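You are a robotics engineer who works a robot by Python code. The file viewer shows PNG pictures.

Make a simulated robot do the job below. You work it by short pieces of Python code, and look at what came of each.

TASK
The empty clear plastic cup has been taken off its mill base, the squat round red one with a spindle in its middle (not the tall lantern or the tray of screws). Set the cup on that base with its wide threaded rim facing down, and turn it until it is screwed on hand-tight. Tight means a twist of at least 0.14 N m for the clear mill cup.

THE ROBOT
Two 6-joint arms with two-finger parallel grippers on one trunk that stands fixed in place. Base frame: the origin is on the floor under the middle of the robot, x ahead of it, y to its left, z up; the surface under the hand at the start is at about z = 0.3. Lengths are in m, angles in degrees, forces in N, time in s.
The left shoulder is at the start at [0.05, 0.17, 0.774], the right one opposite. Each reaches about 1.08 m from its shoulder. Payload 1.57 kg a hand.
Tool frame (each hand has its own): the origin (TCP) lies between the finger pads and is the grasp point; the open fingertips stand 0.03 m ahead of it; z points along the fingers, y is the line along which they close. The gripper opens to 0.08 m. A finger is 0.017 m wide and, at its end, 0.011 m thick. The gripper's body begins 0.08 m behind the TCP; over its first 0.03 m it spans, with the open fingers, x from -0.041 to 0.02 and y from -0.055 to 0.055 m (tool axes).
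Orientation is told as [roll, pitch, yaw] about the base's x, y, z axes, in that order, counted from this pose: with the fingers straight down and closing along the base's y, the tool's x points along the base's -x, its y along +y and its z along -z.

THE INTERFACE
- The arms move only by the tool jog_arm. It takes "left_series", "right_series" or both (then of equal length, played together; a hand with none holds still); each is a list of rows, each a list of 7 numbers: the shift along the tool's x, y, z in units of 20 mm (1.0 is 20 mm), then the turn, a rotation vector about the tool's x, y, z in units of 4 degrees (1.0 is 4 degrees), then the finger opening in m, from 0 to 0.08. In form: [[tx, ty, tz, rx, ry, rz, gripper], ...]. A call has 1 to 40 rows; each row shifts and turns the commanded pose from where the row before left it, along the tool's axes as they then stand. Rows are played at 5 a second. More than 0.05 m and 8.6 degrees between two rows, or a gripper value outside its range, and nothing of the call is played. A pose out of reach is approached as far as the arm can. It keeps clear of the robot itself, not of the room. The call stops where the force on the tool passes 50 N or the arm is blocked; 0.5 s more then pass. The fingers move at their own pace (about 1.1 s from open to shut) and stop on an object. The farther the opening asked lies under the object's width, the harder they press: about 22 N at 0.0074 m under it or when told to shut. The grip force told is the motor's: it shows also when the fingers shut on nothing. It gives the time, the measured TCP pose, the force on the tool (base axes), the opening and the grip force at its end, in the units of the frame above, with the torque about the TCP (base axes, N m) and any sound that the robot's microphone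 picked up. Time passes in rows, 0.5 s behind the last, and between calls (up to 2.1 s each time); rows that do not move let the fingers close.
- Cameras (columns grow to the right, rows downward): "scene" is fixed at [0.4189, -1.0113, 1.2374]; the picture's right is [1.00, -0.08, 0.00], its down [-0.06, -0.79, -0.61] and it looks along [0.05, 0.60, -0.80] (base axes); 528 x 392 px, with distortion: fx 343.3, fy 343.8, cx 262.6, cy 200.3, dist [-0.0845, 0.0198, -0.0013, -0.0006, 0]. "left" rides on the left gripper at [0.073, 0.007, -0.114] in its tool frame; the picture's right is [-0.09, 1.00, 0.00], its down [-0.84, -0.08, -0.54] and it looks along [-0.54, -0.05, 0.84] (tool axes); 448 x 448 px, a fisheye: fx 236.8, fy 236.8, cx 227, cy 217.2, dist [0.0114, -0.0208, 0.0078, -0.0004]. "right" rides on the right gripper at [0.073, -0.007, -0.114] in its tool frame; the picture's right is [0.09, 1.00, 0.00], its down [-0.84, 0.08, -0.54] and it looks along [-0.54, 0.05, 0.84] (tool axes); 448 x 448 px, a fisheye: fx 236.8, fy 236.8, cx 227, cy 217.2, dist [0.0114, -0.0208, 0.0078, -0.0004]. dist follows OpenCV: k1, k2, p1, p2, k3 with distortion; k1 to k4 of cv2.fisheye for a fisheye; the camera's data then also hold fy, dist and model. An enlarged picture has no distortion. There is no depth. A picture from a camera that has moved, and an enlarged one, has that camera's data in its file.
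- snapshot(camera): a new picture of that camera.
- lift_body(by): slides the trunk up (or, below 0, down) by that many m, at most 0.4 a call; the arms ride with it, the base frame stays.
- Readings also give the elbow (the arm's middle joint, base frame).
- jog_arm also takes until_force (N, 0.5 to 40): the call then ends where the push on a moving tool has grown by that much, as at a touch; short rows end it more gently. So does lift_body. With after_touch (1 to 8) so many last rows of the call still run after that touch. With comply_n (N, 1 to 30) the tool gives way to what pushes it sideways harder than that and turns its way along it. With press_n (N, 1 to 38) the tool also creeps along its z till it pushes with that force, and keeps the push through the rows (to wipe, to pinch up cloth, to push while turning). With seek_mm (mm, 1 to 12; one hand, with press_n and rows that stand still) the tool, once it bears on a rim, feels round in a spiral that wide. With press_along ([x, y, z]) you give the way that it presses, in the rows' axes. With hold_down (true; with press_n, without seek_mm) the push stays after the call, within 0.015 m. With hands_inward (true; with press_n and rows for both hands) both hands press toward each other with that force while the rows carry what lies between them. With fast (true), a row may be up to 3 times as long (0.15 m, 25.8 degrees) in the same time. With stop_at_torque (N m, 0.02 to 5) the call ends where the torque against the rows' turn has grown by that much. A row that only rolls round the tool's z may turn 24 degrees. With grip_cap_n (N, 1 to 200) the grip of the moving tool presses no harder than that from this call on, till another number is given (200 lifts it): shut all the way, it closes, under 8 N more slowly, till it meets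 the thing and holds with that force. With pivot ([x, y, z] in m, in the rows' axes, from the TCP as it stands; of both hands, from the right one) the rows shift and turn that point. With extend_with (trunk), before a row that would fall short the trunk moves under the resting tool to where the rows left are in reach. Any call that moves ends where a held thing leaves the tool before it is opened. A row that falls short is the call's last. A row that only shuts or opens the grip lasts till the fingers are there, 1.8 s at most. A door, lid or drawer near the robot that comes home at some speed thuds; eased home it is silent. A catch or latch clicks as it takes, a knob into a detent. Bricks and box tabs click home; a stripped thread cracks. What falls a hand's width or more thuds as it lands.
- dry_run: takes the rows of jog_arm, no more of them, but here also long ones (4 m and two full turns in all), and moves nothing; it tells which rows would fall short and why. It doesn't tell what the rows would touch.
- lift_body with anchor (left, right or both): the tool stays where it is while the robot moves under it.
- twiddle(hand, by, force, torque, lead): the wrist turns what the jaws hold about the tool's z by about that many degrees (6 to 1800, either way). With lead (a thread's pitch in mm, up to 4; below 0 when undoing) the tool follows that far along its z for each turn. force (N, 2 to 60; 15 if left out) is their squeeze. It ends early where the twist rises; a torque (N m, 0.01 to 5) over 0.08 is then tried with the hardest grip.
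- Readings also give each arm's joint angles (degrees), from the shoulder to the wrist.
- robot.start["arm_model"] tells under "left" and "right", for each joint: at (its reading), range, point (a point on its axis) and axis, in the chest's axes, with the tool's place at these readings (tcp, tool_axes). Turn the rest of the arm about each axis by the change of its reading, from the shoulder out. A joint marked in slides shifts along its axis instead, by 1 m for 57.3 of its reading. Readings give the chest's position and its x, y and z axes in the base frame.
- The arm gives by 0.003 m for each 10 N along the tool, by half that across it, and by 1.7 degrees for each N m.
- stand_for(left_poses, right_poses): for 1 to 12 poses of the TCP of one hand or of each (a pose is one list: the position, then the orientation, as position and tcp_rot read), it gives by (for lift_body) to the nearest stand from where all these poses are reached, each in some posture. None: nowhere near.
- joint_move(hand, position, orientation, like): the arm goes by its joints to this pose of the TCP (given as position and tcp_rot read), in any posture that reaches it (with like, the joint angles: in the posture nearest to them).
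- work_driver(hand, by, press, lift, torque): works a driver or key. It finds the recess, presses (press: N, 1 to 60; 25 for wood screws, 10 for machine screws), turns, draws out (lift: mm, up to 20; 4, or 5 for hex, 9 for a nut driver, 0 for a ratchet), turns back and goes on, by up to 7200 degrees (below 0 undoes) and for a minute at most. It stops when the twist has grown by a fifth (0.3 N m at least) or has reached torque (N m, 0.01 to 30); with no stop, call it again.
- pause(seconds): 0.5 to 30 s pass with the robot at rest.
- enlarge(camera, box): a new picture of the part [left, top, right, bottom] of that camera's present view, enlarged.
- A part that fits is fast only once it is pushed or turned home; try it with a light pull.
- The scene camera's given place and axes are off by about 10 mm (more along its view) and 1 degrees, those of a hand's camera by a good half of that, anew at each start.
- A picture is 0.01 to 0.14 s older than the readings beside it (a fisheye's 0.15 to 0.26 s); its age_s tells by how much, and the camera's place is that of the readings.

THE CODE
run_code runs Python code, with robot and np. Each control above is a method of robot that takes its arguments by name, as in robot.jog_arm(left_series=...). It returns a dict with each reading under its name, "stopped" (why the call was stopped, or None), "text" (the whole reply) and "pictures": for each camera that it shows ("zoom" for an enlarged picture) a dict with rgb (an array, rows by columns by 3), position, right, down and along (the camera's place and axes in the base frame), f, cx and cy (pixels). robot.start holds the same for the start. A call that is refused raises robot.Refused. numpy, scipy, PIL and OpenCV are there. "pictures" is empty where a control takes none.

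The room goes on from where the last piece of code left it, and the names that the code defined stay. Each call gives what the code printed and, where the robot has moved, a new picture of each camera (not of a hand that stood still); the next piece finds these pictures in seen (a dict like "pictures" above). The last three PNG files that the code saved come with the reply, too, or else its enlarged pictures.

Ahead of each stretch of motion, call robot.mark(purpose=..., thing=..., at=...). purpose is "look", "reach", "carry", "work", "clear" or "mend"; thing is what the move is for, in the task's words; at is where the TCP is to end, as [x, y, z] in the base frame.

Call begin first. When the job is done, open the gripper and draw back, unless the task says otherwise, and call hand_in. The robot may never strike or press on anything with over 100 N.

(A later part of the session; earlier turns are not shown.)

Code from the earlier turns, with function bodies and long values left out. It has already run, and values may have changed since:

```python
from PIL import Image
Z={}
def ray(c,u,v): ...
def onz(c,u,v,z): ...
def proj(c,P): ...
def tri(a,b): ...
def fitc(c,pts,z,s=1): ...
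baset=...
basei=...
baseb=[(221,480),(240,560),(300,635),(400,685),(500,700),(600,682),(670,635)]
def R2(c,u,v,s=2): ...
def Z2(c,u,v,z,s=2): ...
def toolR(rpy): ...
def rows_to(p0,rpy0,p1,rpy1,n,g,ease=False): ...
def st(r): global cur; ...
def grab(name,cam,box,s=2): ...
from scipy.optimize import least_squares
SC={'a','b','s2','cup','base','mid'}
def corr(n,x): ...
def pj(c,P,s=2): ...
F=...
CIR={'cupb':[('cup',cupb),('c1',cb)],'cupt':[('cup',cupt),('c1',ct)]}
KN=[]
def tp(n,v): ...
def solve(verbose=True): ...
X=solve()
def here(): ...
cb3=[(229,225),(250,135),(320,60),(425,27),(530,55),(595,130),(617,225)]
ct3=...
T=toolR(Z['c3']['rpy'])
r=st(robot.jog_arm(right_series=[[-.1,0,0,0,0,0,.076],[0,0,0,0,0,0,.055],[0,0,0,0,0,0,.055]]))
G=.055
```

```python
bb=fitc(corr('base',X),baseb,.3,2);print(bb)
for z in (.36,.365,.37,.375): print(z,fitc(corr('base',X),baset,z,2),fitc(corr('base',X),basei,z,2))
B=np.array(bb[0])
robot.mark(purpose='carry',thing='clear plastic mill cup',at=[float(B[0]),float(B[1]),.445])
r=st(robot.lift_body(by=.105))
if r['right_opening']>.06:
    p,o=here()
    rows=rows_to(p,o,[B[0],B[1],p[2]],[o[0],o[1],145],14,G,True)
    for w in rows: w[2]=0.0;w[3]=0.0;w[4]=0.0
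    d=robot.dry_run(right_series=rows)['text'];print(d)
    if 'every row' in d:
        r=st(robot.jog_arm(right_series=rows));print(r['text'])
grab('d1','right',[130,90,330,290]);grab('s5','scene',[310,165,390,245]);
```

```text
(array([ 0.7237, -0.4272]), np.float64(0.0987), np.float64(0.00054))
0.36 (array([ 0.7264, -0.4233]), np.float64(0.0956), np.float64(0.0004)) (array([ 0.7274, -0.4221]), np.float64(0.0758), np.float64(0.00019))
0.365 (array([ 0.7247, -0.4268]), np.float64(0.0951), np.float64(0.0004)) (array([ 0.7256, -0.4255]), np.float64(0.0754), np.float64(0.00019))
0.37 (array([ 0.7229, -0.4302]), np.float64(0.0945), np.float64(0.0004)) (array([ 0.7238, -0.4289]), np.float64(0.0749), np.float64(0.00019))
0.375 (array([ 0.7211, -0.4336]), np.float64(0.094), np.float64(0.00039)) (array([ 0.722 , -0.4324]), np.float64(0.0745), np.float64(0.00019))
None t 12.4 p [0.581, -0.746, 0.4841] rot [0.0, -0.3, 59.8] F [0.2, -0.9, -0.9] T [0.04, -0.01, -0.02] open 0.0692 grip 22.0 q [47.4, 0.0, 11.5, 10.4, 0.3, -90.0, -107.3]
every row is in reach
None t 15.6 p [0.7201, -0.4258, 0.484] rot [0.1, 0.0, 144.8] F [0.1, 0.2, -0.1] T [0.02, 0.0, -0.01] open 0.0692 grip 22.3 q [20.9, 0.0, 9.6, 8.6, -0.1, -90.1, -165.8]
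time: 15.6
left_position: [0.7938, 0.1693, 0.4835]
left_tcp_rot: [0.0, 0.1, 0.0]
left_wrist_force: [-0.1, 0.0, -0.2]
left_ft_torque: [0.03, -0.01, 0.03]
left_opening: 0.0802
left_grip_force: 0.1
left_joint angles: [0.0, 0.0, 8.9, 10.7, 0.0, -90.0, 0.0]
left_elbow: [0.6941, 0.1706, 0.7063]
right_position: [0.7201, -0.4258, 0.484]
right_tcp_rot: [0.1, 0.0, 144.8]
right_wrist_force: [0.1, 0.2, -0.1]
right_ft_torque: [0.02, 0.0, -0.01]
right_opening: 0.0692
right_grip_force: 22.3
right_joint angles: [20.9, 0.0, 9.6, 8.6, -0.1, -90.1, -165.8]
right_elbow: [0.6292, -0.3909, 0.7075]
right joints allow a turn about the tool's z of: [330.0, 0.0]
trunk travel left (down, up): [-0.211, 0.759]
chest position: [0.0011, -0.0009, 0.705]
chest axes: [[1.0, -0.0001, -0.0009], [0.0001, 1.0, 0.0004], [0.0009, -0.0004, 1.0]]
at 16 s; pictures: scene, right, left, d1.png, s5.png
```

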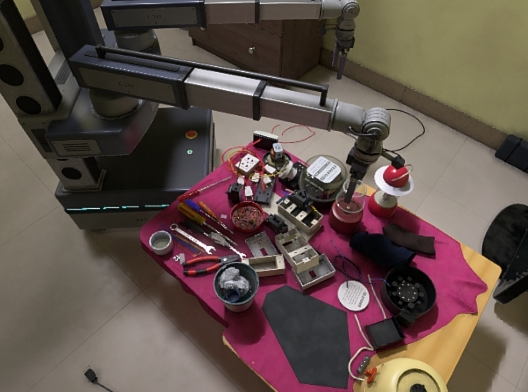

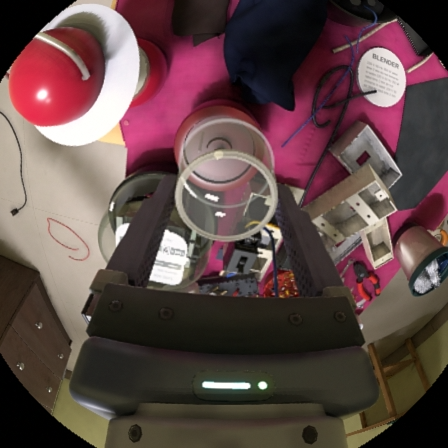

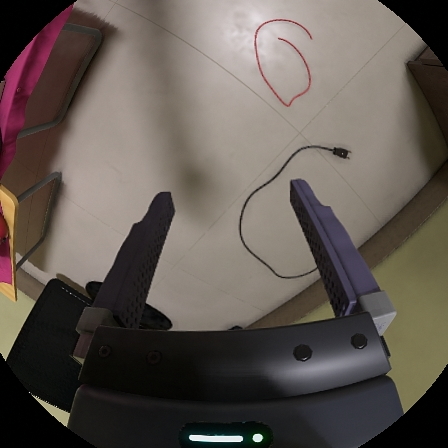

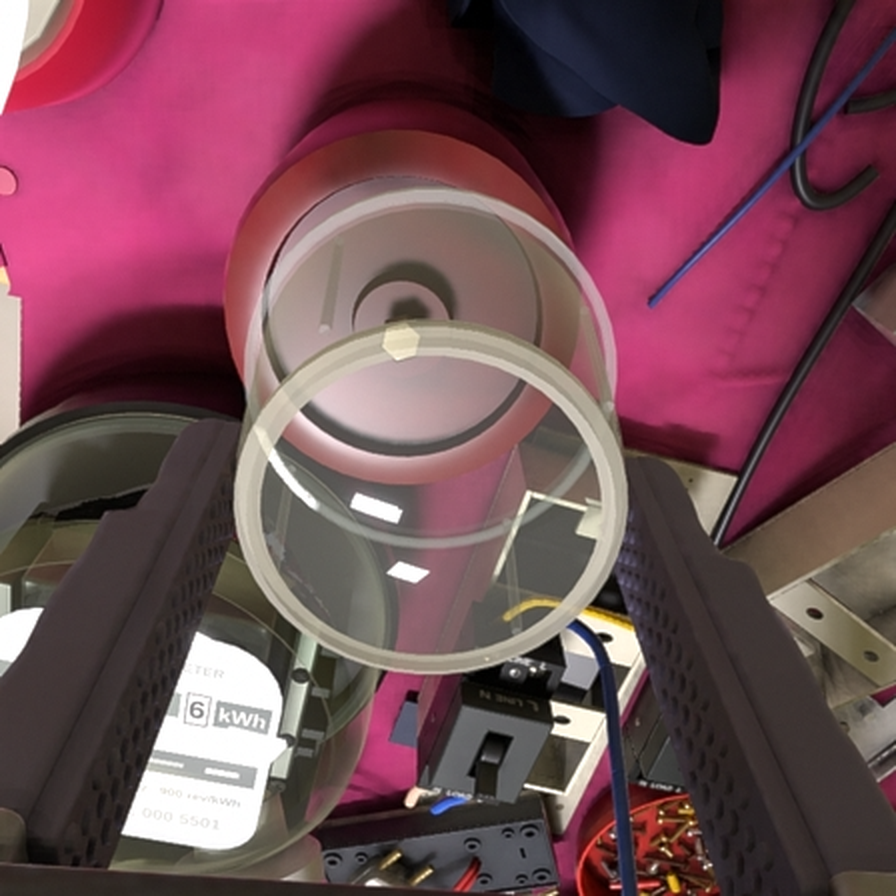

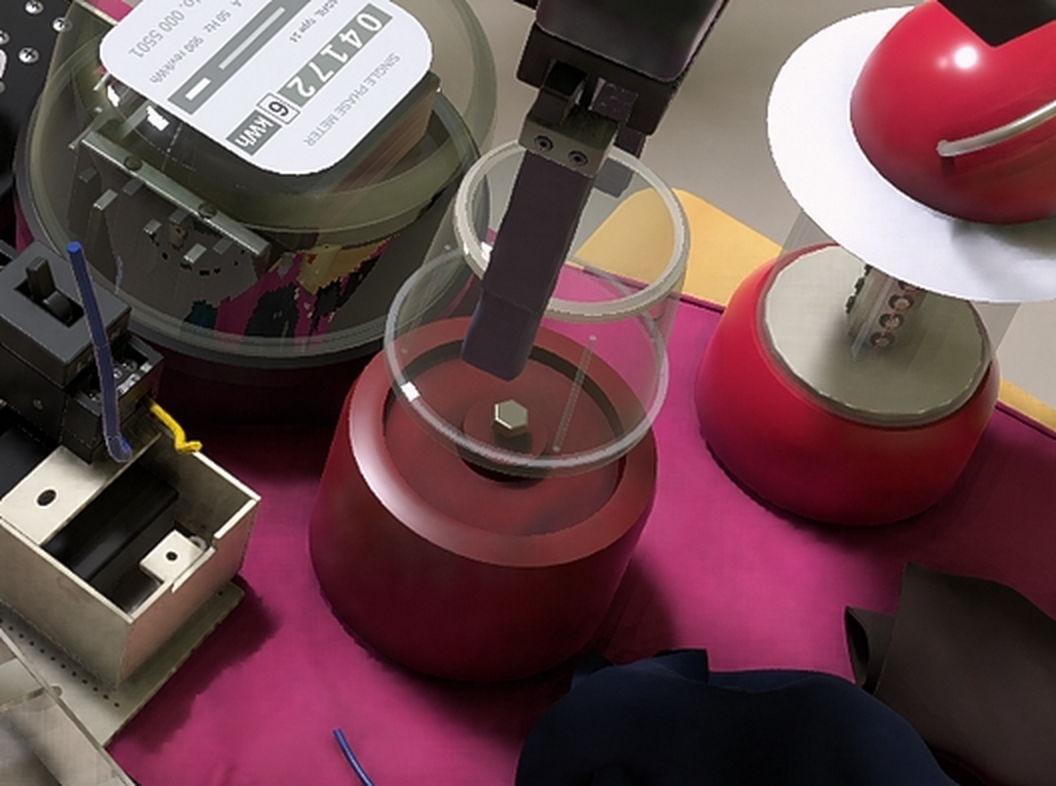

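```python
grab('d2','right',[168,100,283,215]);grab('s6','scene',[328,178,372,222]);grab('d3','right',[165,135,290,260]);
```

```text
at 16 s; pictures: d2.png, s6.png, d3.png
```

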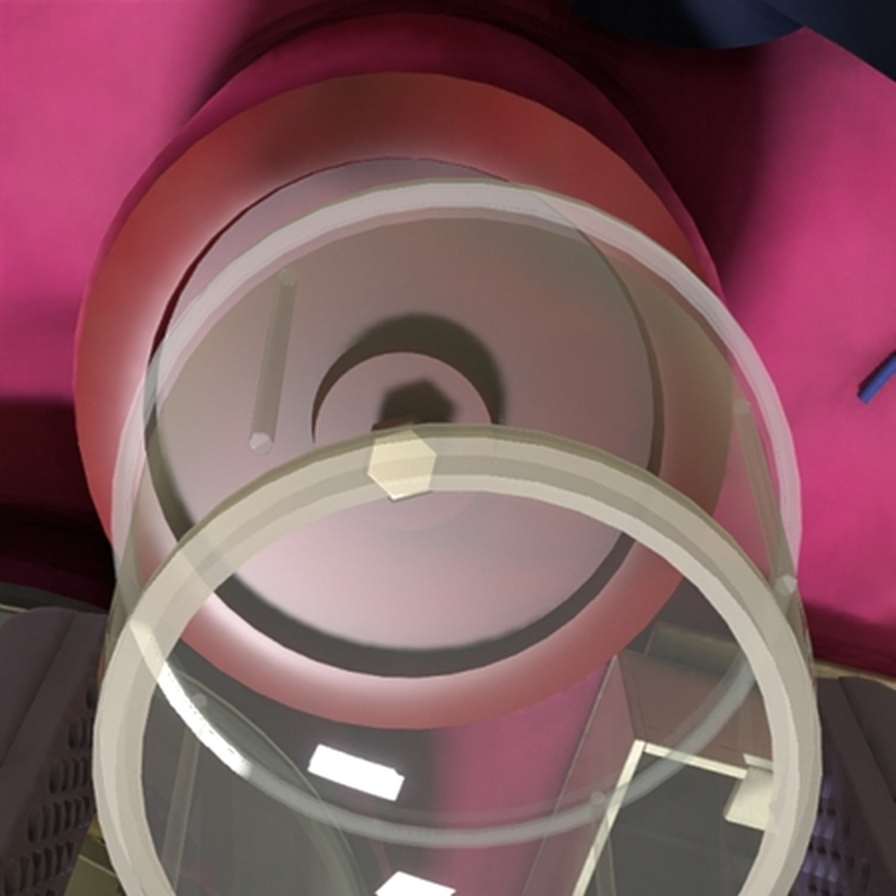

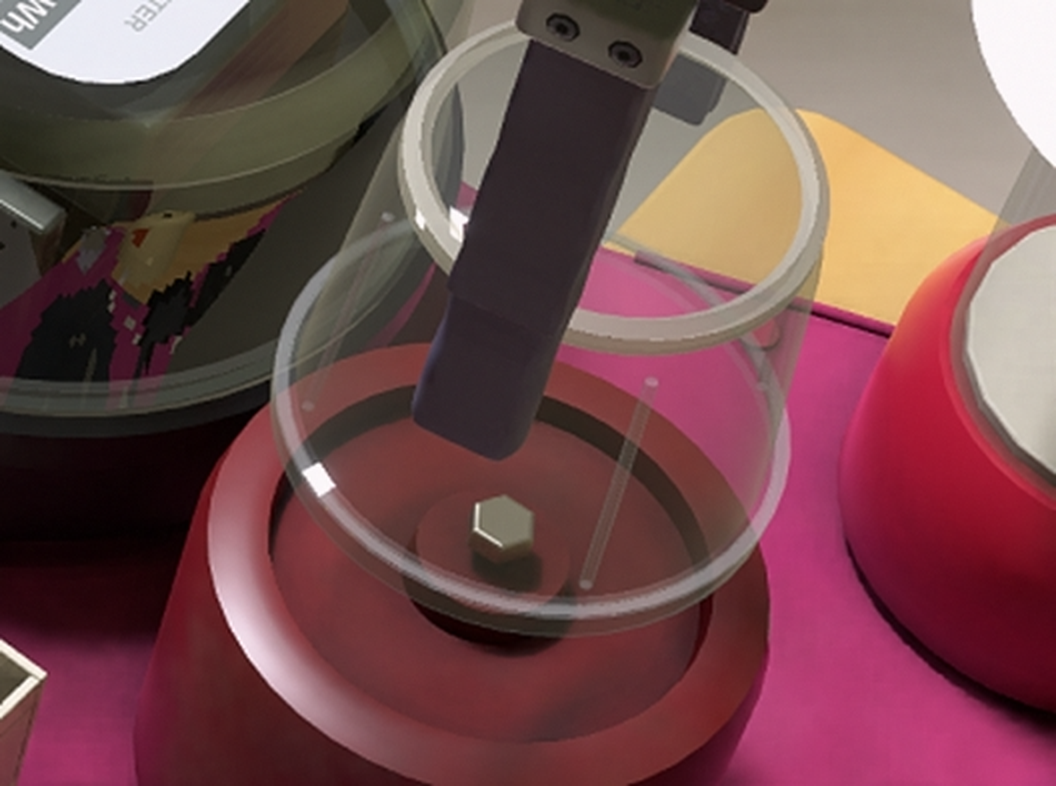

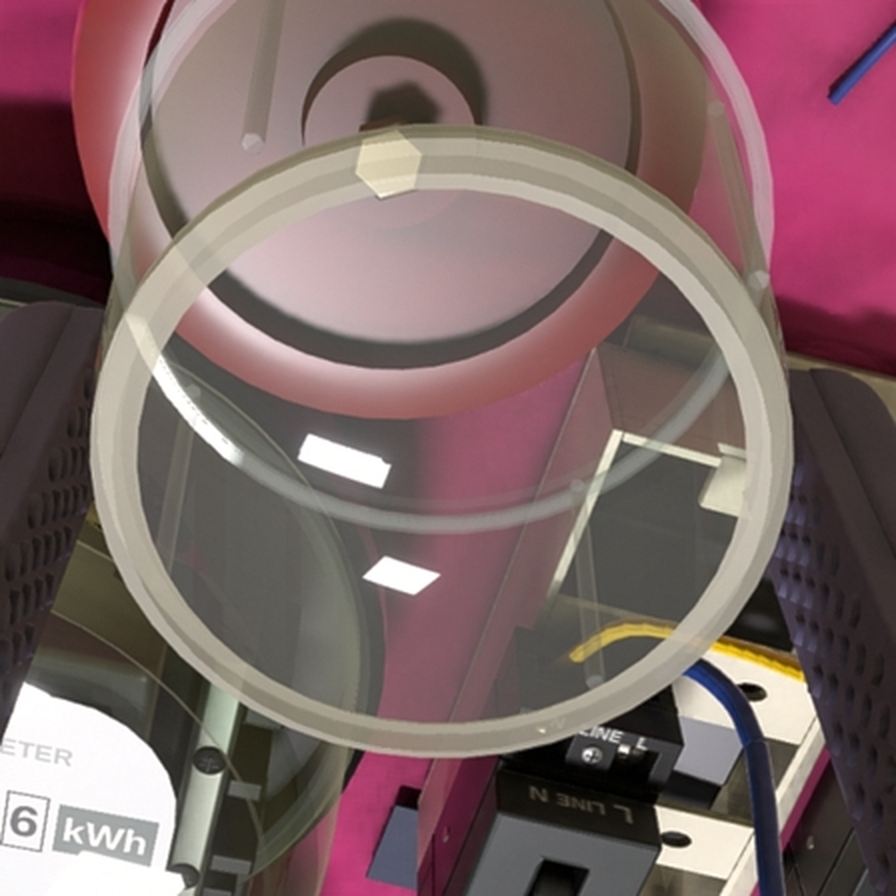

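```python
SC|={'s5','s6','s4'}
bo_h=[(400,73),(250,112),(130,222),(78,370),(410,729),(300,710),(520,708),(620,652),(700,545),(730,420),(680,235),(560,120)]
bi_h=[(400,157),(280,187),(180,295),(146,405),(175,530),(260,632),(410,676),(540,640),(635,535),(664,420),(630,285),(550,200)]
fl_h=[(455,183),(300,218),(180,320),(114,480),(802,510),(760,350),(660,240),(560,195),(450,846),(300,812),(600,815)]
tp_h=[(91,430),(115,330),(200,220),(320,152),(440,135),(570,160),(700,245),(775,360),(794,460),(770,580),(690,675),(570,738),(440,757),(310,735),(190,665),(112,555)]
fl_s=[(273,400),(290,315),(350,248),(290,470),(350,540),(450,597),(565,617),(680,598),(760,535),(790,455),(775,390)]
tp_s=[(398,160),(420,85),(490,28),(720,50),(800,125),(829,210),(800,285),(730,332),(645,343),(440,262)]
F.append([('s6',503,523),('d2',403,464),('base',545,273)])
F.append([('base',769,102),('d1',3,181)])
F.append([('s5',336,733),('d1',652,303),('b',302,555)])
F.append([('s5',260,497),('d3',621,433)])
F.append([('s5',171,556),('d3',752,691)][:1]+[('b',208,454)]) if False else None
X=solve(False)
def joint(obs,z0,r0):
    def res(y): return np.concatenate([[np.linalg.norm(Z2(corr(n,X),u,v,y[2])[:2]-y[:2])-y[3] for u,v in pts] for n,pts in obs])
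    s=least_squares(res,[.723,-.427,z0,r0]);return s.x.round(4),s.fun.std().round(5)
print('hex',X[18:].reshape(-1,3)[21:].round(4))
print('base inner',joint([('d2',bi_h),('base',basei)],.367,.038))
print('base outer',joint([('d2',bo_h),('base',baset)],.365,.048))
print('flange',joint([('d2',fl_h),('s6',fl_s)],.409,.0425))
print('top',joint([('d3',tp_h),('s6',tp_s)],.472,.033))
print(here())
for z in (.36,.365,.37):print(z,fitc(corr('d2',X),bi_h,z,2),fitc(corr('d2',X),bo_h,z,2))
for z in (.405,.409,.413):print(z,fitc(corr('d2',X),fl_h,z,2),fitc(corr('s6',X),fl_s,z,2))
for z in (.468,.472,.476):print(z,fitc(corr('d3',X),tp_h,z,2),fitc(corr('s6',X),tp_s,z,2))
```

```text
cost 41.45867370442498 243
scene [ 0.12 -0.41  0.93] [ 0.0019 -0.0067 -0.0259]
hand [-0.58  0.12  0.16] [ 0.0019  0.0007 -0.0144] [0.0014 0.0011 0.0032]
cup [ 0.5775 -0.7475  0.3122  0.0422  0.3749  0.0333] [0.0011 0.0012 0.0036 0.0003 0.0035 0.0002]
hex [[ 0.7248 -0.4235  0.3799]
 [ 0.8108 -0.3262  0.3037]
 [ 0.671  -0.4896  0.3039]
 [ 0.6499 -0.428   0.3486]]
base inner (array([ 0.7242, -0.4238,  0.3707,  0.038 ]), np.float64(0.00086))
base outer (array([ 0.724 , -0.4237,  0.369 ,  0.0479]), np.float64(0.00097))
flange (array([ 0.7202, -0.4291,  0.4182,  0.042 ]), np.float64(0.00032))
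top (array([ 0.72  , -0.4287,  0.4792,  0.0334]), np.float64(0.00049))
(array([ 0.7201, -0.4258,  0.484 ]), array([1.000e-01, 0.000e+00, 1.448e+02]))
0.36 (array([ 0.7207, -0.4211]), np.float64(0.0793), np.float64(0.00031)) (array([ 0.721, -0.421]), np.float64(0.0994), np.float64(0.00017))
0.365 (array([ 0.722 , -0.4219]), np.float64(0.0777), np.float64(0.0003)) (array([ 0.7223, -0.4218]), np.float64(0.0974), np.float64(0.00016))
0.37 (array([ 0.7232, -0.4228]), np.float64(0.0761), np.float64(0.0003)) (array([ 0.7235, -0.4227]), np.float64(0.0955), np.float64(0.00016))
0.405 (array([ 0.7159, -0.427 ]), np.float64(0.0898), np.float64(0.00018)) (array([ 0.725 , -0.4191]), np.float64(0.0854), np.float64(0.00033))
0.409 (array([ 0.7173, -0.4277]), np.float64(0.088), np.float64(0.00017)) (array([ 0.7235, -0.4221]), np.float64(0.085), np.float64(0.00033))
0.413 (array([ 0.7186, -0.4284]), np.float64(0.0863), np.float64(0.00017)) (array([ 0.722, -0.425]), np.float64(0.0846), np.float64(0.00033))
0.468 (array([ 0.7144, -0.4254]), np.float64(0.0723), np.float64(0.00041)) (array([ 0.7248, -0.4202]), np.float64(0.068), np.float64(0.00036))
0.472 (array([ 0.7163, -0.4265]), np.float64(0.0703), np.float64(0.0004)) (array([ 0.7232, -0.4234]), np.float64(0.0677), np.float64(0.00036))
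0.476 (array([ 0.7183, -0.4276]), np.float64(0.0683), np.float64(0.00039)) (array([ 0.7215, -0.4266]), np.float64(0.0673), np.float64(0.00036))
at 16 s; pictures: none, as the robot has not moved
```

```python
POSE={'r0':0,'r1':0,'c1':1,'w1':1,'w2':1,'w3':1,'s2':1,'c2':2,'w4':2,'s3':2,'c3':3,'d1':4,'d2':4,'d3':4}
def solve2(extra=None):
    P0=X[18:]
    nP=6
    # x: 12 cam, pose noise 3*nP, cup0 xy,zf,rf,h,rt, base xy,zi,ri,zo,ro, held flange xyz, held top xy, points
    x0=np.r_[X[:12],np.zeros(3*nP),.58,-.746,.305,.0424,.063,.0333,.724,-.424,.368,.038,.366,.048,.72,-.429,.41,.72,-.429,P0]
    k=12+3*nP
    def cam(n,x):
        c=corr(n,x)
        if n not in SC: c['position']=c['position']+x[12+3*POSE[n]:15+3*POSE[n]]
        return c
    def res(x):
        C={}
        def g(n):
            if n not in C:C[n]=cam(n,x)
            return C[n]
        out=[x[0:3]/np.radians(1),x[3:6]/.012,x[6:9]/np.radians(.6),x[9:12]/.005,x[12:k]/np.tile([.0013,.0013,.0007],nP)]
        y=x[k:k+17];P=x[k+17:].reshape(-1,3)
        for f,p in zip(F,P):
            for n,u,v in f:
                sg=max(1.5,2*Z[n]['f']*(.0008 if n in SC else .003))
                out.append((pj(g(n),p)[0]-[u,v])/sg)
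        def ring(obs,c,z,r):
            for n,pts in obs:
                c_=g(n);a=np.array(pts,float);a=(a+.5)/2-.5
                d=((a[:,:1]-c_['cx'])/c_['f'])*c_['right']+((a[:,1:]-c_['cy'])/c_['f'])*c_['down']+c_['along']
                Q=c_['position']+d*((z-c_['position'][2])/d[:,2:])
                out.append((np.linalg.norm(Q[:,:2]-c,axis=1)-r)/.0007)
        ring(CIR['cupb']+[('c3',cb3)],y[:2],y[2],y[3]);ring(CIR['cupt']+[('c3',ct3)],y[:2],y[2]+y[4],y[5])
        ring([('d2',bi_h),('base',basei)],y[6:8],y[8],y[9]);ring([('d2',bo_h),('base',baset)],y[6:8],y[10],y[11])
        ring([('d2',fl_h),('s6',fl_s)],y[12:14],y[14],y[3]);ring([('d3',tp_h),('s6',tp_s)],y[15:17],y[14]+y[4],y[5])
        out.append([(y[14]-y[2]-.1055)/.002])
        for n,u,v,p,s in KN:
            o,d=R2(g(n),u,v);pp=p+(x[12+3*POSE[n]:15+3*POSE[n]] if n in POSE else 0)
            out.append(np.cross(pp-o,d)/s)
        return np.concatenate([np.ravel(o) for o in out])
    s=least_squares(res,x0,x_scale=.01,loss='soft_l1');x=s.x
    print('cost',s.cost,len(s.fun));print('scene',np.degrees(x[:3]).round(2),x[3:6].round(4),'hand',np.degrees(x[6:9]).round(2),x[9:12].round(4))
    print(x[12:k].reshape(-1,3).round(4));y=x[k:k+17].round(4)
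    print('cup0',y[:6],'base',y[6:12],'flange',y[12:15],'top',y[15:17]);print(x[k+17:].reshape(-1,3)[10:].round(4))
    return x,y
X2,Y=solve2()
print('shift',Y[6:8]-Y[12:14],'gap',Y[14]-Y[8])
```

```text
cost 56.4442956248818 378
scene [-0.12 -0.31  1.32] [ 0.0069 -0.0033 -0.0288] hand [-0.49  0.39 -0.25] [-0.0011 -0.0007 -0.0102]
[[-0.0009 -0.0002 -0.0001]
 [-0.0001  0.0007  0.0002]
 [-0.0002  0.0004 -0.0005]
 [-0.0002  0.0006  0.0007]
 [ 0.0016 -0.0014 -0.0001]
 [ 0.     -0.     -0.    ]]
cup0 [ 0.5795 -0.746   0.3071  0.0423  0.0621  0.0333] base [ 0.7242 -0.4223  0.365   0.038   0.3633  0.048 ] flange [ 0.7203 -0.4276  0.4122] top [ 0.72   -0.4275]
[[ 0.5181 -0.6264  0.2993]
 [ 0.4614 -0.6513  0.3026]
 [ 0.446  -0.691   0.3004]
 [ 0.5274 -0.8829  0.303 ]
 [ 0.6393 -0.9047  0.3039]
 [ 0.6695 -0.7224  0.3206]
 [ 0.4178 -0.8297  0.302 ]
 [ 0.7012 -0.8385  0.3117]
 [ 0.6776 -0.8645  0.3105]
 [ 0.6944 -0.7264  0.3072]
 [ 0.5602 -0.648   0.3338]
 [ 0.7242 -0.422   0.3747]
 [ 0.8113 -0.3223  0.2942]
 [ 0.6714 -0.4887  0.2987]
 [ 0.6499 -0.4272  0.3426]]
shift [0.0039 0.0053] gap 0.04720000000000002
at 16 s; pictures: none, as the robot has not moved
```

```python
def shift(dx,dy,n=2,g=None):
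    T=toolR(here()[1]);d=T.T@np.array([dx,dy,0.])/.02/n
    return st(robot.jog_arm(right_series=[[float(d[0]),float(d[1]),0,0,0,0,G if g is None else g]]*n))
shift(.0039,.0053)
r=st(robot.lift_body(by=-.034,until_force=3))
grab('e1','right',[168,103,283,218]);grab('s7','scene',[325,186,369,230]);
```

```text
None t 16.3 p [0.725, -0.4208, 0.4838] rot [0.1, -0.2, 145.3] F [-0.7, 0.3, -0.9] T [0.0, 0.0, -0.03] open 0.0692 grip 22.1 q [20.4, 0.0, 9.7, 8.7, -0.1, -90.1, -165.7]
None t 18.9 p [0.7247, -0.4212, 0.451] rot [0.1, -0.2, 145.3] F [-0.2, -1.1, -0.3] T [-0.01, 0.0, 0.02] open 0.0692 grip 22.3 q [20.4, 0.0, 9.7, 8.7, -0.1, -90.1, -165.8]
at 19 s; pictures: scene, right, left, e1.png, s7.png
```

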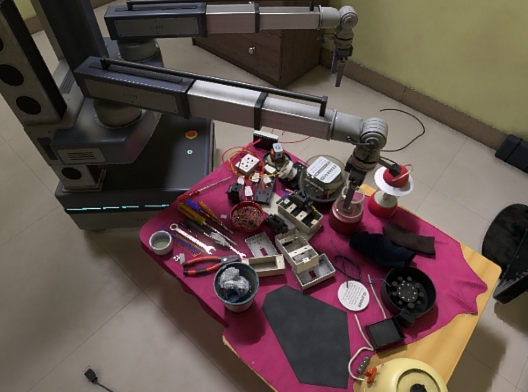

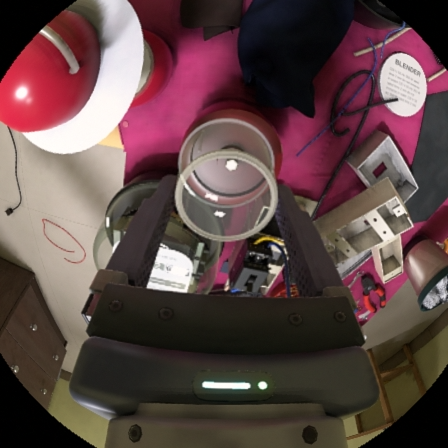

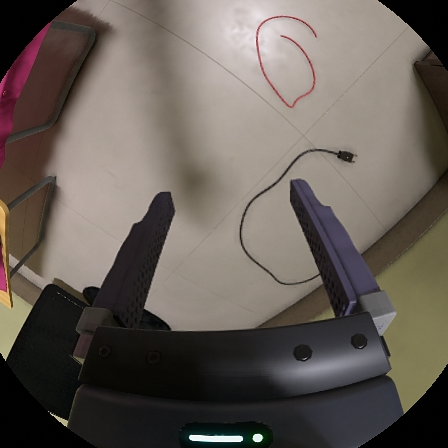

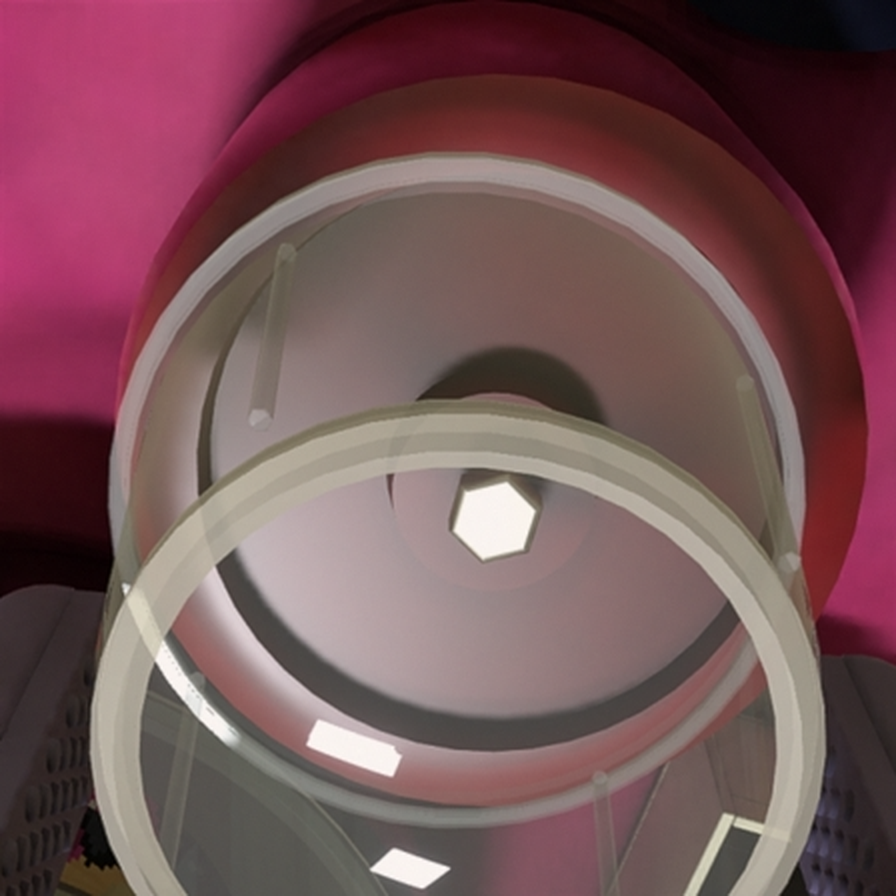

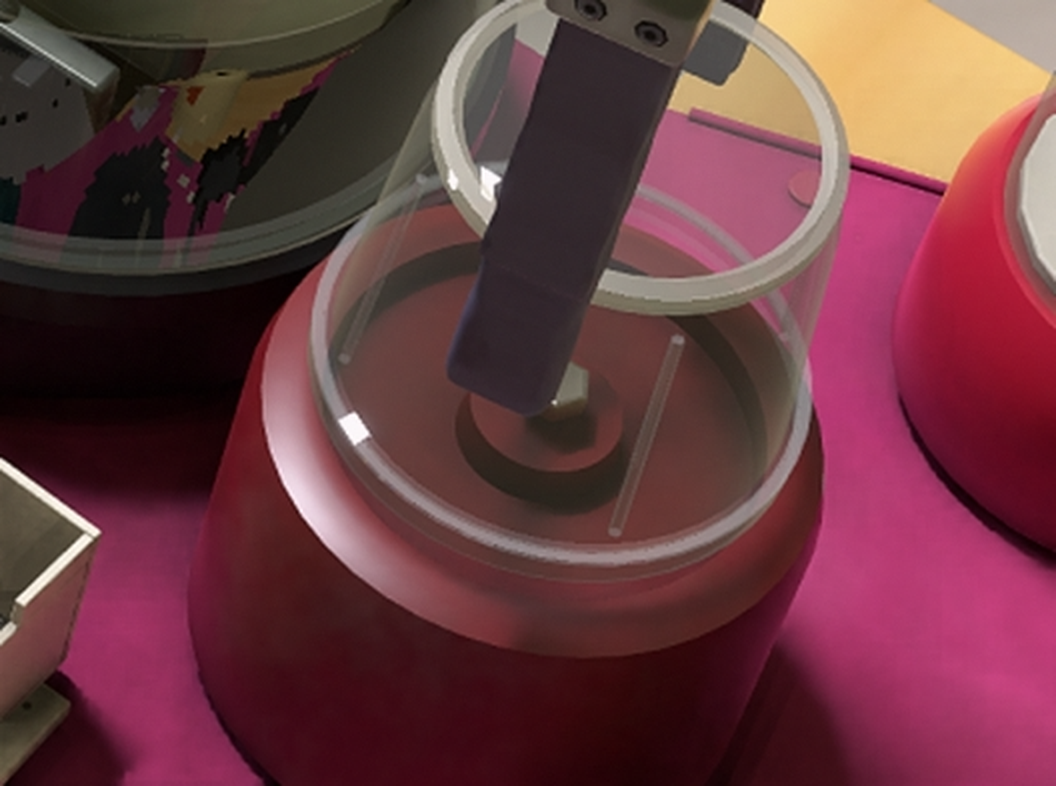

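```python
r=st(robot.pause(seconds=.8));print(r.get('right_mean force'))
F0=r.get('right_mean force')
grab('e2','right',[168,103,283,218]);grab('s8','scene',[325,186,369,230]);
print(np.abs(Z['e2']['rgb'].astype(int)-Z['e1']['rgb']).mean())
```

```text
None t 19.7 p [0.7247, -0.4212, 0.4512] rot [0.1, -0.2, 145.3] F [0.9, 0.4, -0.7] T [0.0, -0.01, -0.01] open 0.0692 grip 21.8 q [20.4, 0.0, 9.7, 8.7, -0.1, -90.1, -165.8]
[0.07, 0.09, -0.57]
3.171106040072279
at 20 s; pictures: scene, e2.png, s8.png
```

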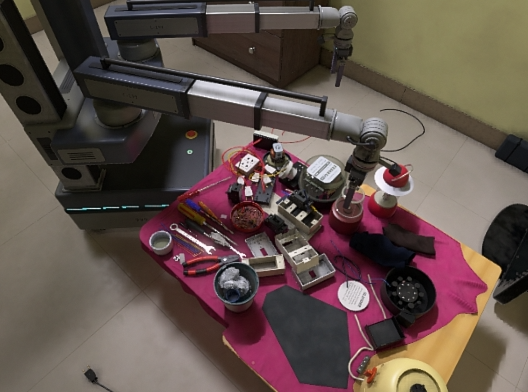

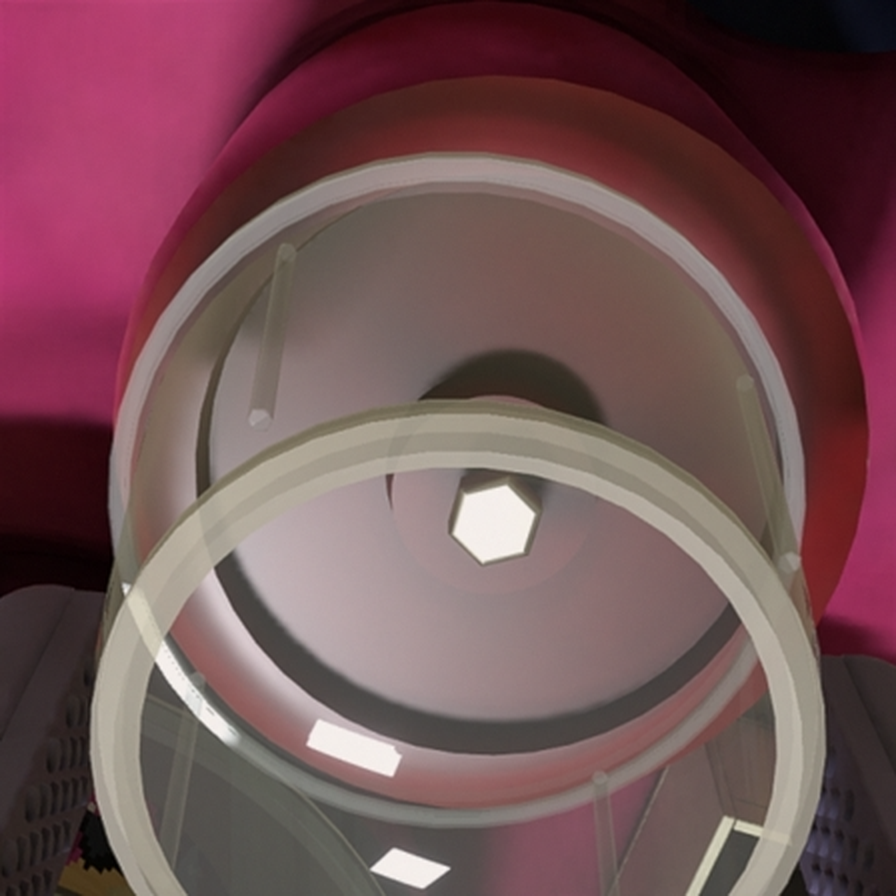

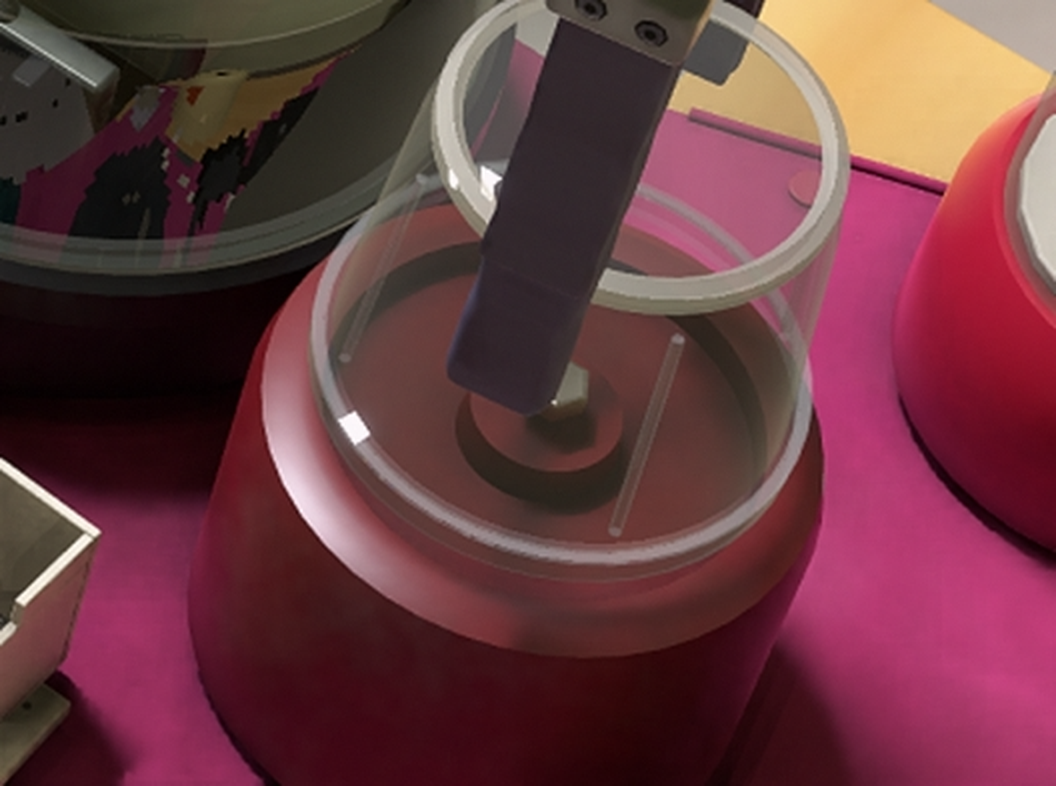

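```python
SC|={'s7','s8'}
bo_e=[(490,76),(350,100),(220,190),(640,113),(770,205),(850,330),(868,440),(850,555),(500,806),(620,785)]
bi_e=[(196,460),(215,355),(270,270),(215,570),(290,680),(400,742),(500,755),(620,730),(720,650)]
fl_e=[(455,156),(300,193),(180,295),(110,480),(805,490),(760,325),(660,215),(560,168),(450,827),(300,790),(600,797)]
fl_8=[(310,345),(325,275),(325,415),(385,490),(480,545),(595,563),(710,545),(785,480),(812,400)]
bo_8=[(262,390),(285,305),(290,490),(370,580),(470,638),(590,658),(700,635),(790,560),(823,470)]
X[:12]=X2[:12]
from scipy.optimize import brentq
def byr(n,pts,D):
    c=corr(n,X)
    def f(z):
        P=np.array([Z2(c,u,v,z)[:2] for u,v in pts]);A=np.c_[2*P,np.ones(len(P))];x=np.linalg.lstsq(A,(P**2).sum(1),rcond=None)[0]
        return 2*np.sqrt(x[2]+x[0]**2+x[1]**2)-D
    z=brentq(f,.2,.52);return round(z,4),fitc(c,pts,z,2)
print('bo',byr('e2',bo_e,.096),'\nbi',byr('e2',bi_e,.076),'\nfl',byr('e2',fl_e,.0846))
print('joint bo',joint([('e2',bo_e),('s8',bo_8)],.365,.048),'fl',joint([('e2',fl_e),('s8',fl_8)],.38,.042))
print('bi',joint([('e2',bi_e),('base',basei)],.365,.048))
for dz in (.010,.013,.016,.019):
    a=fitc(corr('e2',X),bo_e,.3633,2)[0]-fitc(corr('e2',X),fl_e,.3633+dz,2)[0]
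    b=fitc(corr('s8',X),bo_8,.3633,2)[0]-fitc(corr('s8',X),fl_8,.3633+dz,2)[0]
    print(dz,a,b)
T=toolR(Z['e2']['rpy']);c=byr('e2',fl_e,.0846);print('flange in tool',T.T@(np.r_[c[1][0],c[0]]-Z['e2']['tcp']))
c=byr('d3',tp_h,.0666);print('top in tool',toolR(Z['d3']['rpy']).T@(np.r_[c[1][0],c[0]]-Z['d3']['tcp']))
```

```text
bo (0.365, (array([ 0.7216, -0.4256]), np.float64(0.096), np.float64(0.00048))) 
bi (0.3689, (array([ 0.7222, -0.4263]), np.float64(0.076), np.float64(0.0002))) 
fl (0.3787, (array([ 0.7232, -0.4216]), np.float64(0.0846), np.float64(0.00013)))
joint bo (array([ 0.7225, -0.426 ,  0.3678,  0.0473]), np.float64(0.00045)) fl (array([ 0.7237, -0.4219,  0.3799,  0.042 ]), np.float64(0.00032))
bi (array([ 0.7227, -0.4266,  0.3706,  0.0377]), np.float64(0.00023))
0.01 [-0.0004 -0.0046] [-0.0021 -0.0056]
0.013 [-0.0013 -0.0041] [-0.001  -0.0034]
0.016 [-0.0023 -0.0036] [ 1.0e-04 -1.3e-03]
0.019 [-0.0033 -0.0031] [0.0012 0.0009]
flange in tool [-0.00075243  0.00105623  0.07250502]
top in tool [-0.00099514  0.00117527  0.00930207]
at 20 s; pictures: none, as the robot has not moved
```

```python
T=toolR(here()[1]);d=T.T@np.array([-.0012,-.0041,0.])/.02
r=st(robot.jog_arm(right_series=[[float(d[0]),float(d[1]),0,0,0,0,G],[0,0,0,0,0,0,G],[0,0,0,0,0,0,G]]))
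grab('e3','right',[168,103,283,218]);grab('s9','scene',[325,186,369,230]);
```

```text
None t 20.4 p [0.7235, -0.4257, 0.4497] rot [0.1, -0.2, 145.3] F [-0.7, 0.0, -1.9] T [0.02, 0.0, 0.01] open 0.0691 grip 22.6 q [20.7, 0.0, 9.7, 8.7, 0.0, -90.1, -166.1]
at 20 s; pictures: scene, right, e3.png, s9.png
```

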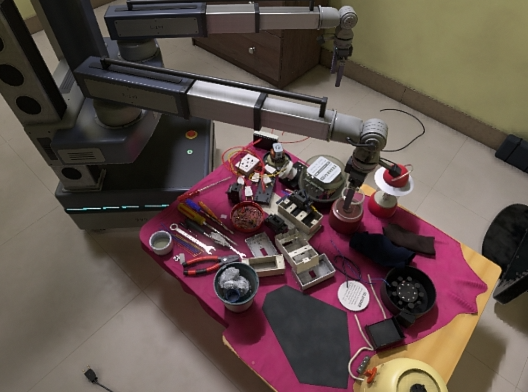

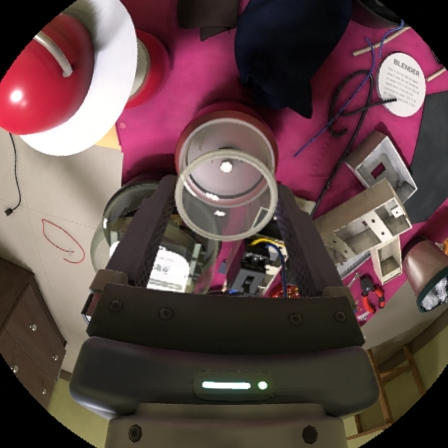

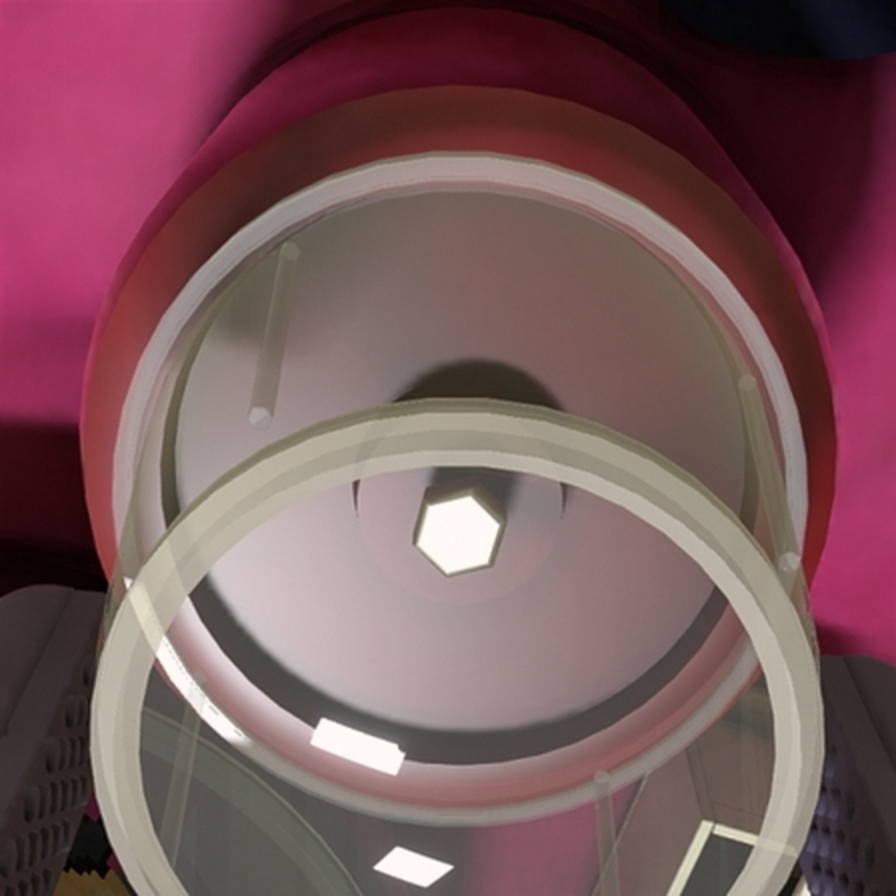

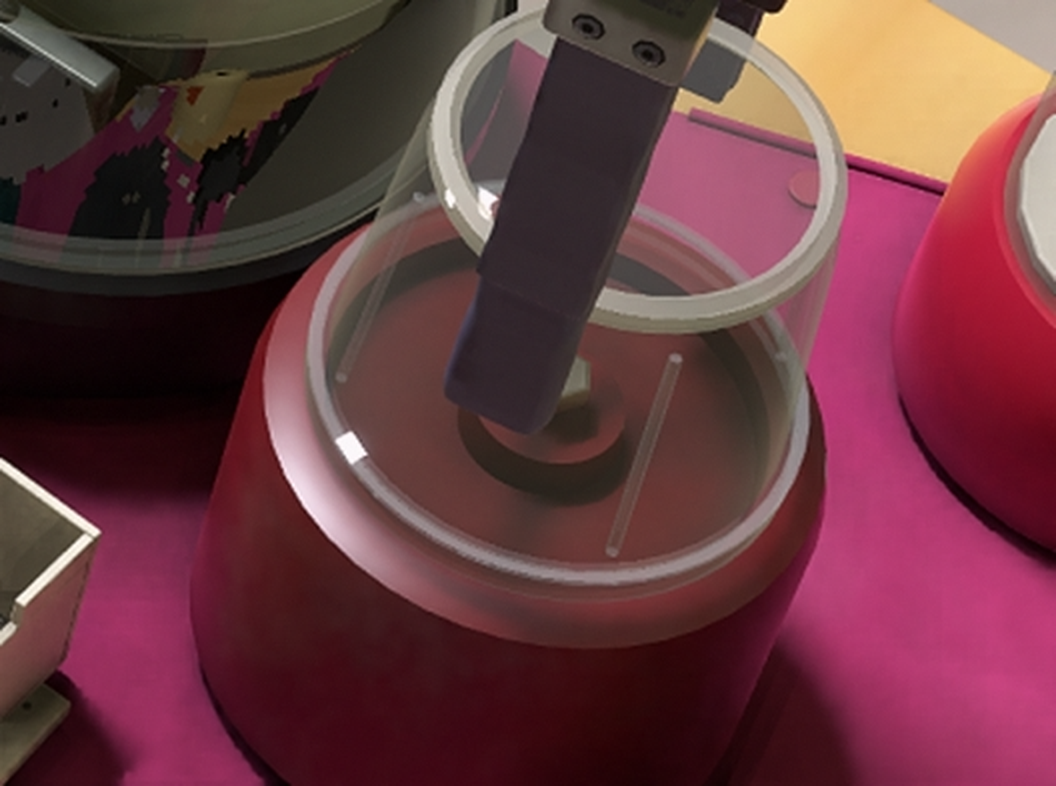

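```python
r=st(robot.pause(seconds=.6));print(r['text'])
grab('s10','scene',[325,190,370,240]);
a=Z['base']['rgb'];b=Z['s10']['rgb']
Image.fromarray(((a.astype(int)+b)//2).astype('uint8')).resize((1056,786),Image.LANCZOS).save('blend.png')
```

```text
None t 21.0 p [0.7235, -0.4258, 0.4497] rot [0.1, -0.2, 145.3] F [-0.1, 0.3, -1.8] T [-0.01, -0.01, 0.01] open 0.0691 grip 21.8 q [20.7, 0.0, 9.7, 8.7, 0.0, -90.1, -166.1]
time: 21.0
left_position: [0.7932, 0.1704, 0.4502]
left_tcp_rot: [0.0, 0.1, 0.0]
left_wrist_force: [0.2, -0.4, -0.1]
left_mean force: [-0.37, -0.45, -0.26]
left_ft_torque: [-0.01, 0.01, -0.01]
left_opening: 0.0802
left_grip_force: 0.0
left_joint angles: [0.0, 0.0, 8.9, 10.7, 0.0, -90.0, 0.0]
left_elbow: [0.6926, 0.1669, 0.6747]
right_position: [0.7235, -0.4258, 0.4497]
right_tcp_rot: [0.1, -0.2, 145.3]
right_wrist_force: [-0.1, 0.3, -1.8]
right_mean force: [-0.34, -0.13, -2.24]
right_ft_torque: [-0.01, -0.01, 0.01]
right_opening: 0.0691
right_grip_force: 21.8
right_joint angles: [20.7, 0.0, 9.7, 8.7, 0.0, -90.1, -166.1]
right_elbow: [0.6341, -0.3885, 0.6709]
trunk travel left (down, up): [-0.177, 0.793]
chest position: [0.0009, -0.0002, 0.6719]
chest axes: [[1.0, 0.0, -0.001], [0.0, 1.0, 0.0005], [0.001, -0.0005, 1.0]]
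at 21 s; pictures: scene, s10.png, blend.png
```

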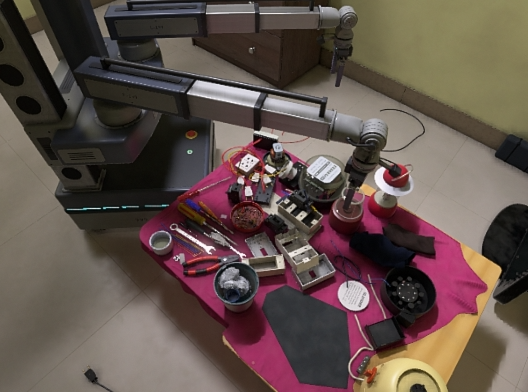

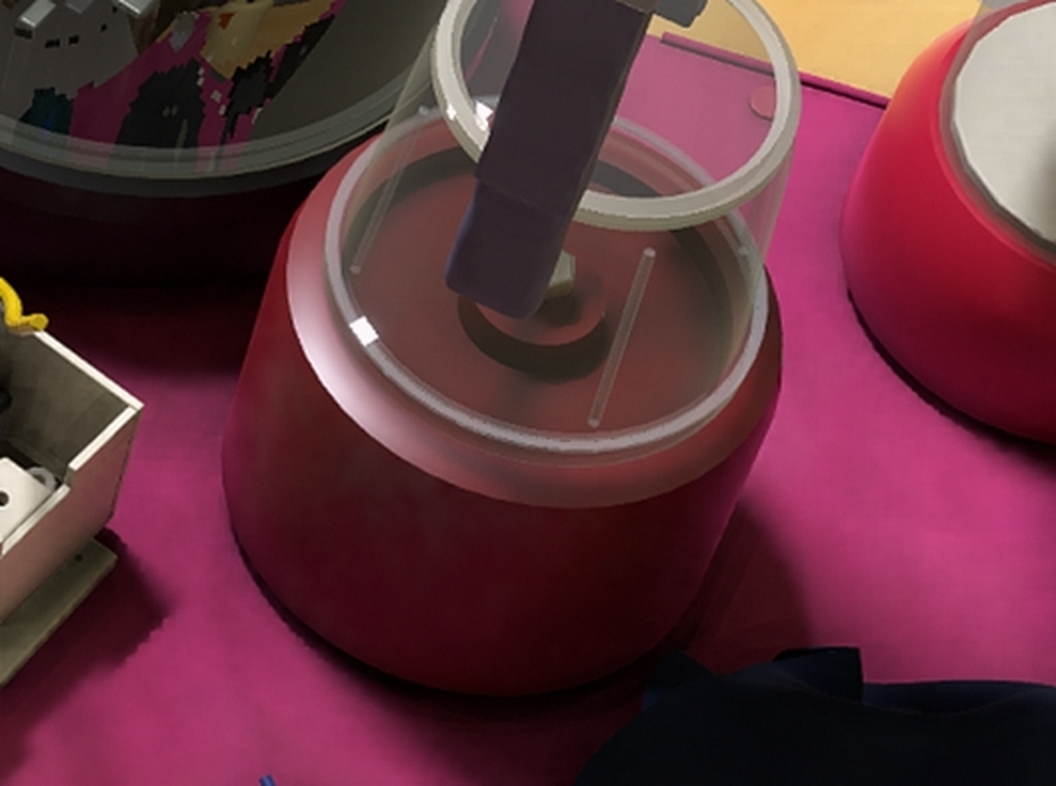

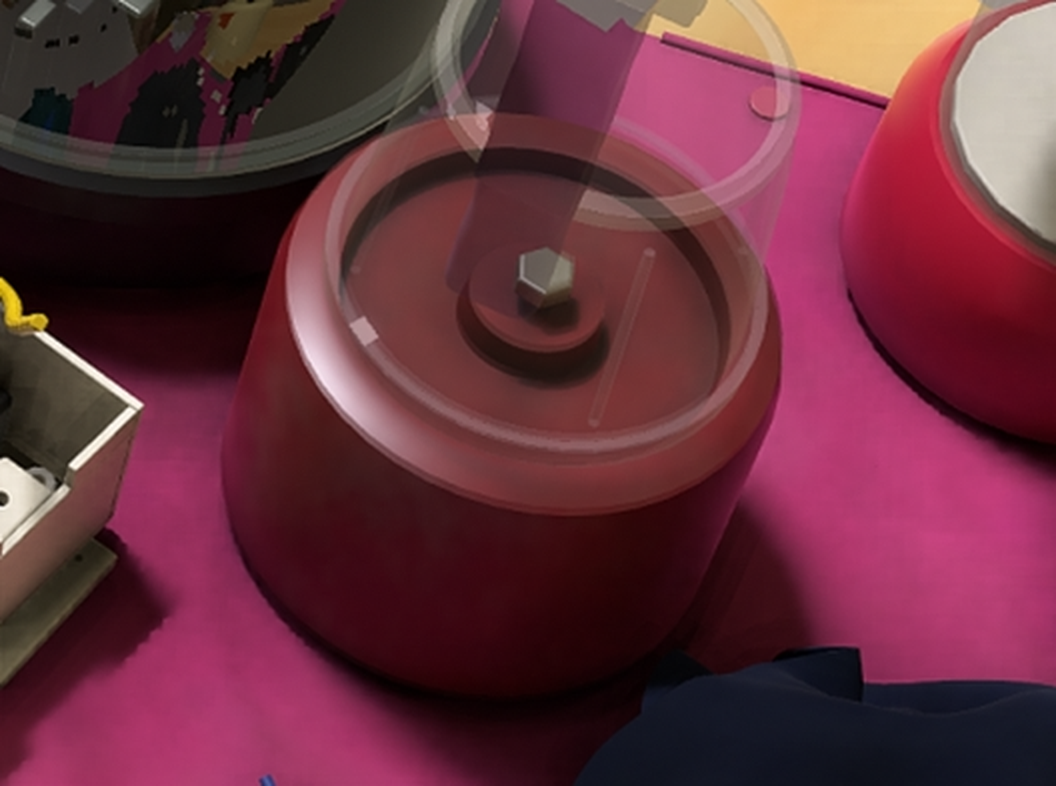

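```python
robot.mark(purpose='work',thing='clear plastic mill cup on its red base',at=[.7235,-.4258,.443])
try:
    r=st(robot.jog_arm(right_series=[[0,0,0,0,0,0,G]]*5,press_n=10));print(r['text'])
except robot.Refused as e: print('refused',e)
grab('e4','right',[168,103,283,218]);grab('s11','scene',[325,190,370,240]);
```

```text
None t 21.4 p [0.7235, -0.4258, 0.4497] rot [0.1, -0.2, 145.3] F [-0.1, -0.7, -2.7] T [0.03, 0.0, -0.04] open 0.0691 grip 22.2 q [20.7, 0.0, 9.7, 8.7, 0.0, -90.1, -166.1]
time: 21.4
left_position: [0.7932, 0.1704, 0.4502]
left_tcp_rot: [0.0, 0.1, 0.0]
left_wrist_force: [0.0, 0.7, -0.2]
left_ft_torque: [-0.03, 0.03, -0.01]
left_opening: 0.0802
left_grip_force: 0.1
left_joint angles: [0.0, 0.0, 8.9, 10.7, 0.0, -90.0, 0.0]
left_elbow: [0.6926, 0.1669, 0.6747]
right_position: [0.7235, -0.4258, 0.4497]
right_tcp_rot: [0.1, -0.2, 145.3]
right_wrist_force: [-0.1, -0.7, -2.7]
right_ft_torque: [0.03, 0.0, -0.04]
right_opening: 0.0691
right_grip_force: 22.2
right_joint angles: [20.7, 0.0, 9.7, 8.7, 0.0, -90.1, -166.1]
right_elbow: [0.6341, -0.3885, 0.6709]
right hand out of reach, approached as far as the arm can: row 1 (row 1: the arm can't take that pose from this posture; short by 0.0 m and 0.0 degrees)
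right joints allow a turn about the tool's z of: [330.0, 0.0]
trunk travel left (down, up): [-0.177, 0.793]
chest position: [0.0009, -0.0002, 0.6719]
chest axes: [[1.0, 0.0, -0.001], [0.0, 1.0, 0.0005], [0.001, -0.0005, 1.0]]
at 21 s; pictures: scene, e4.png, s11.png
```

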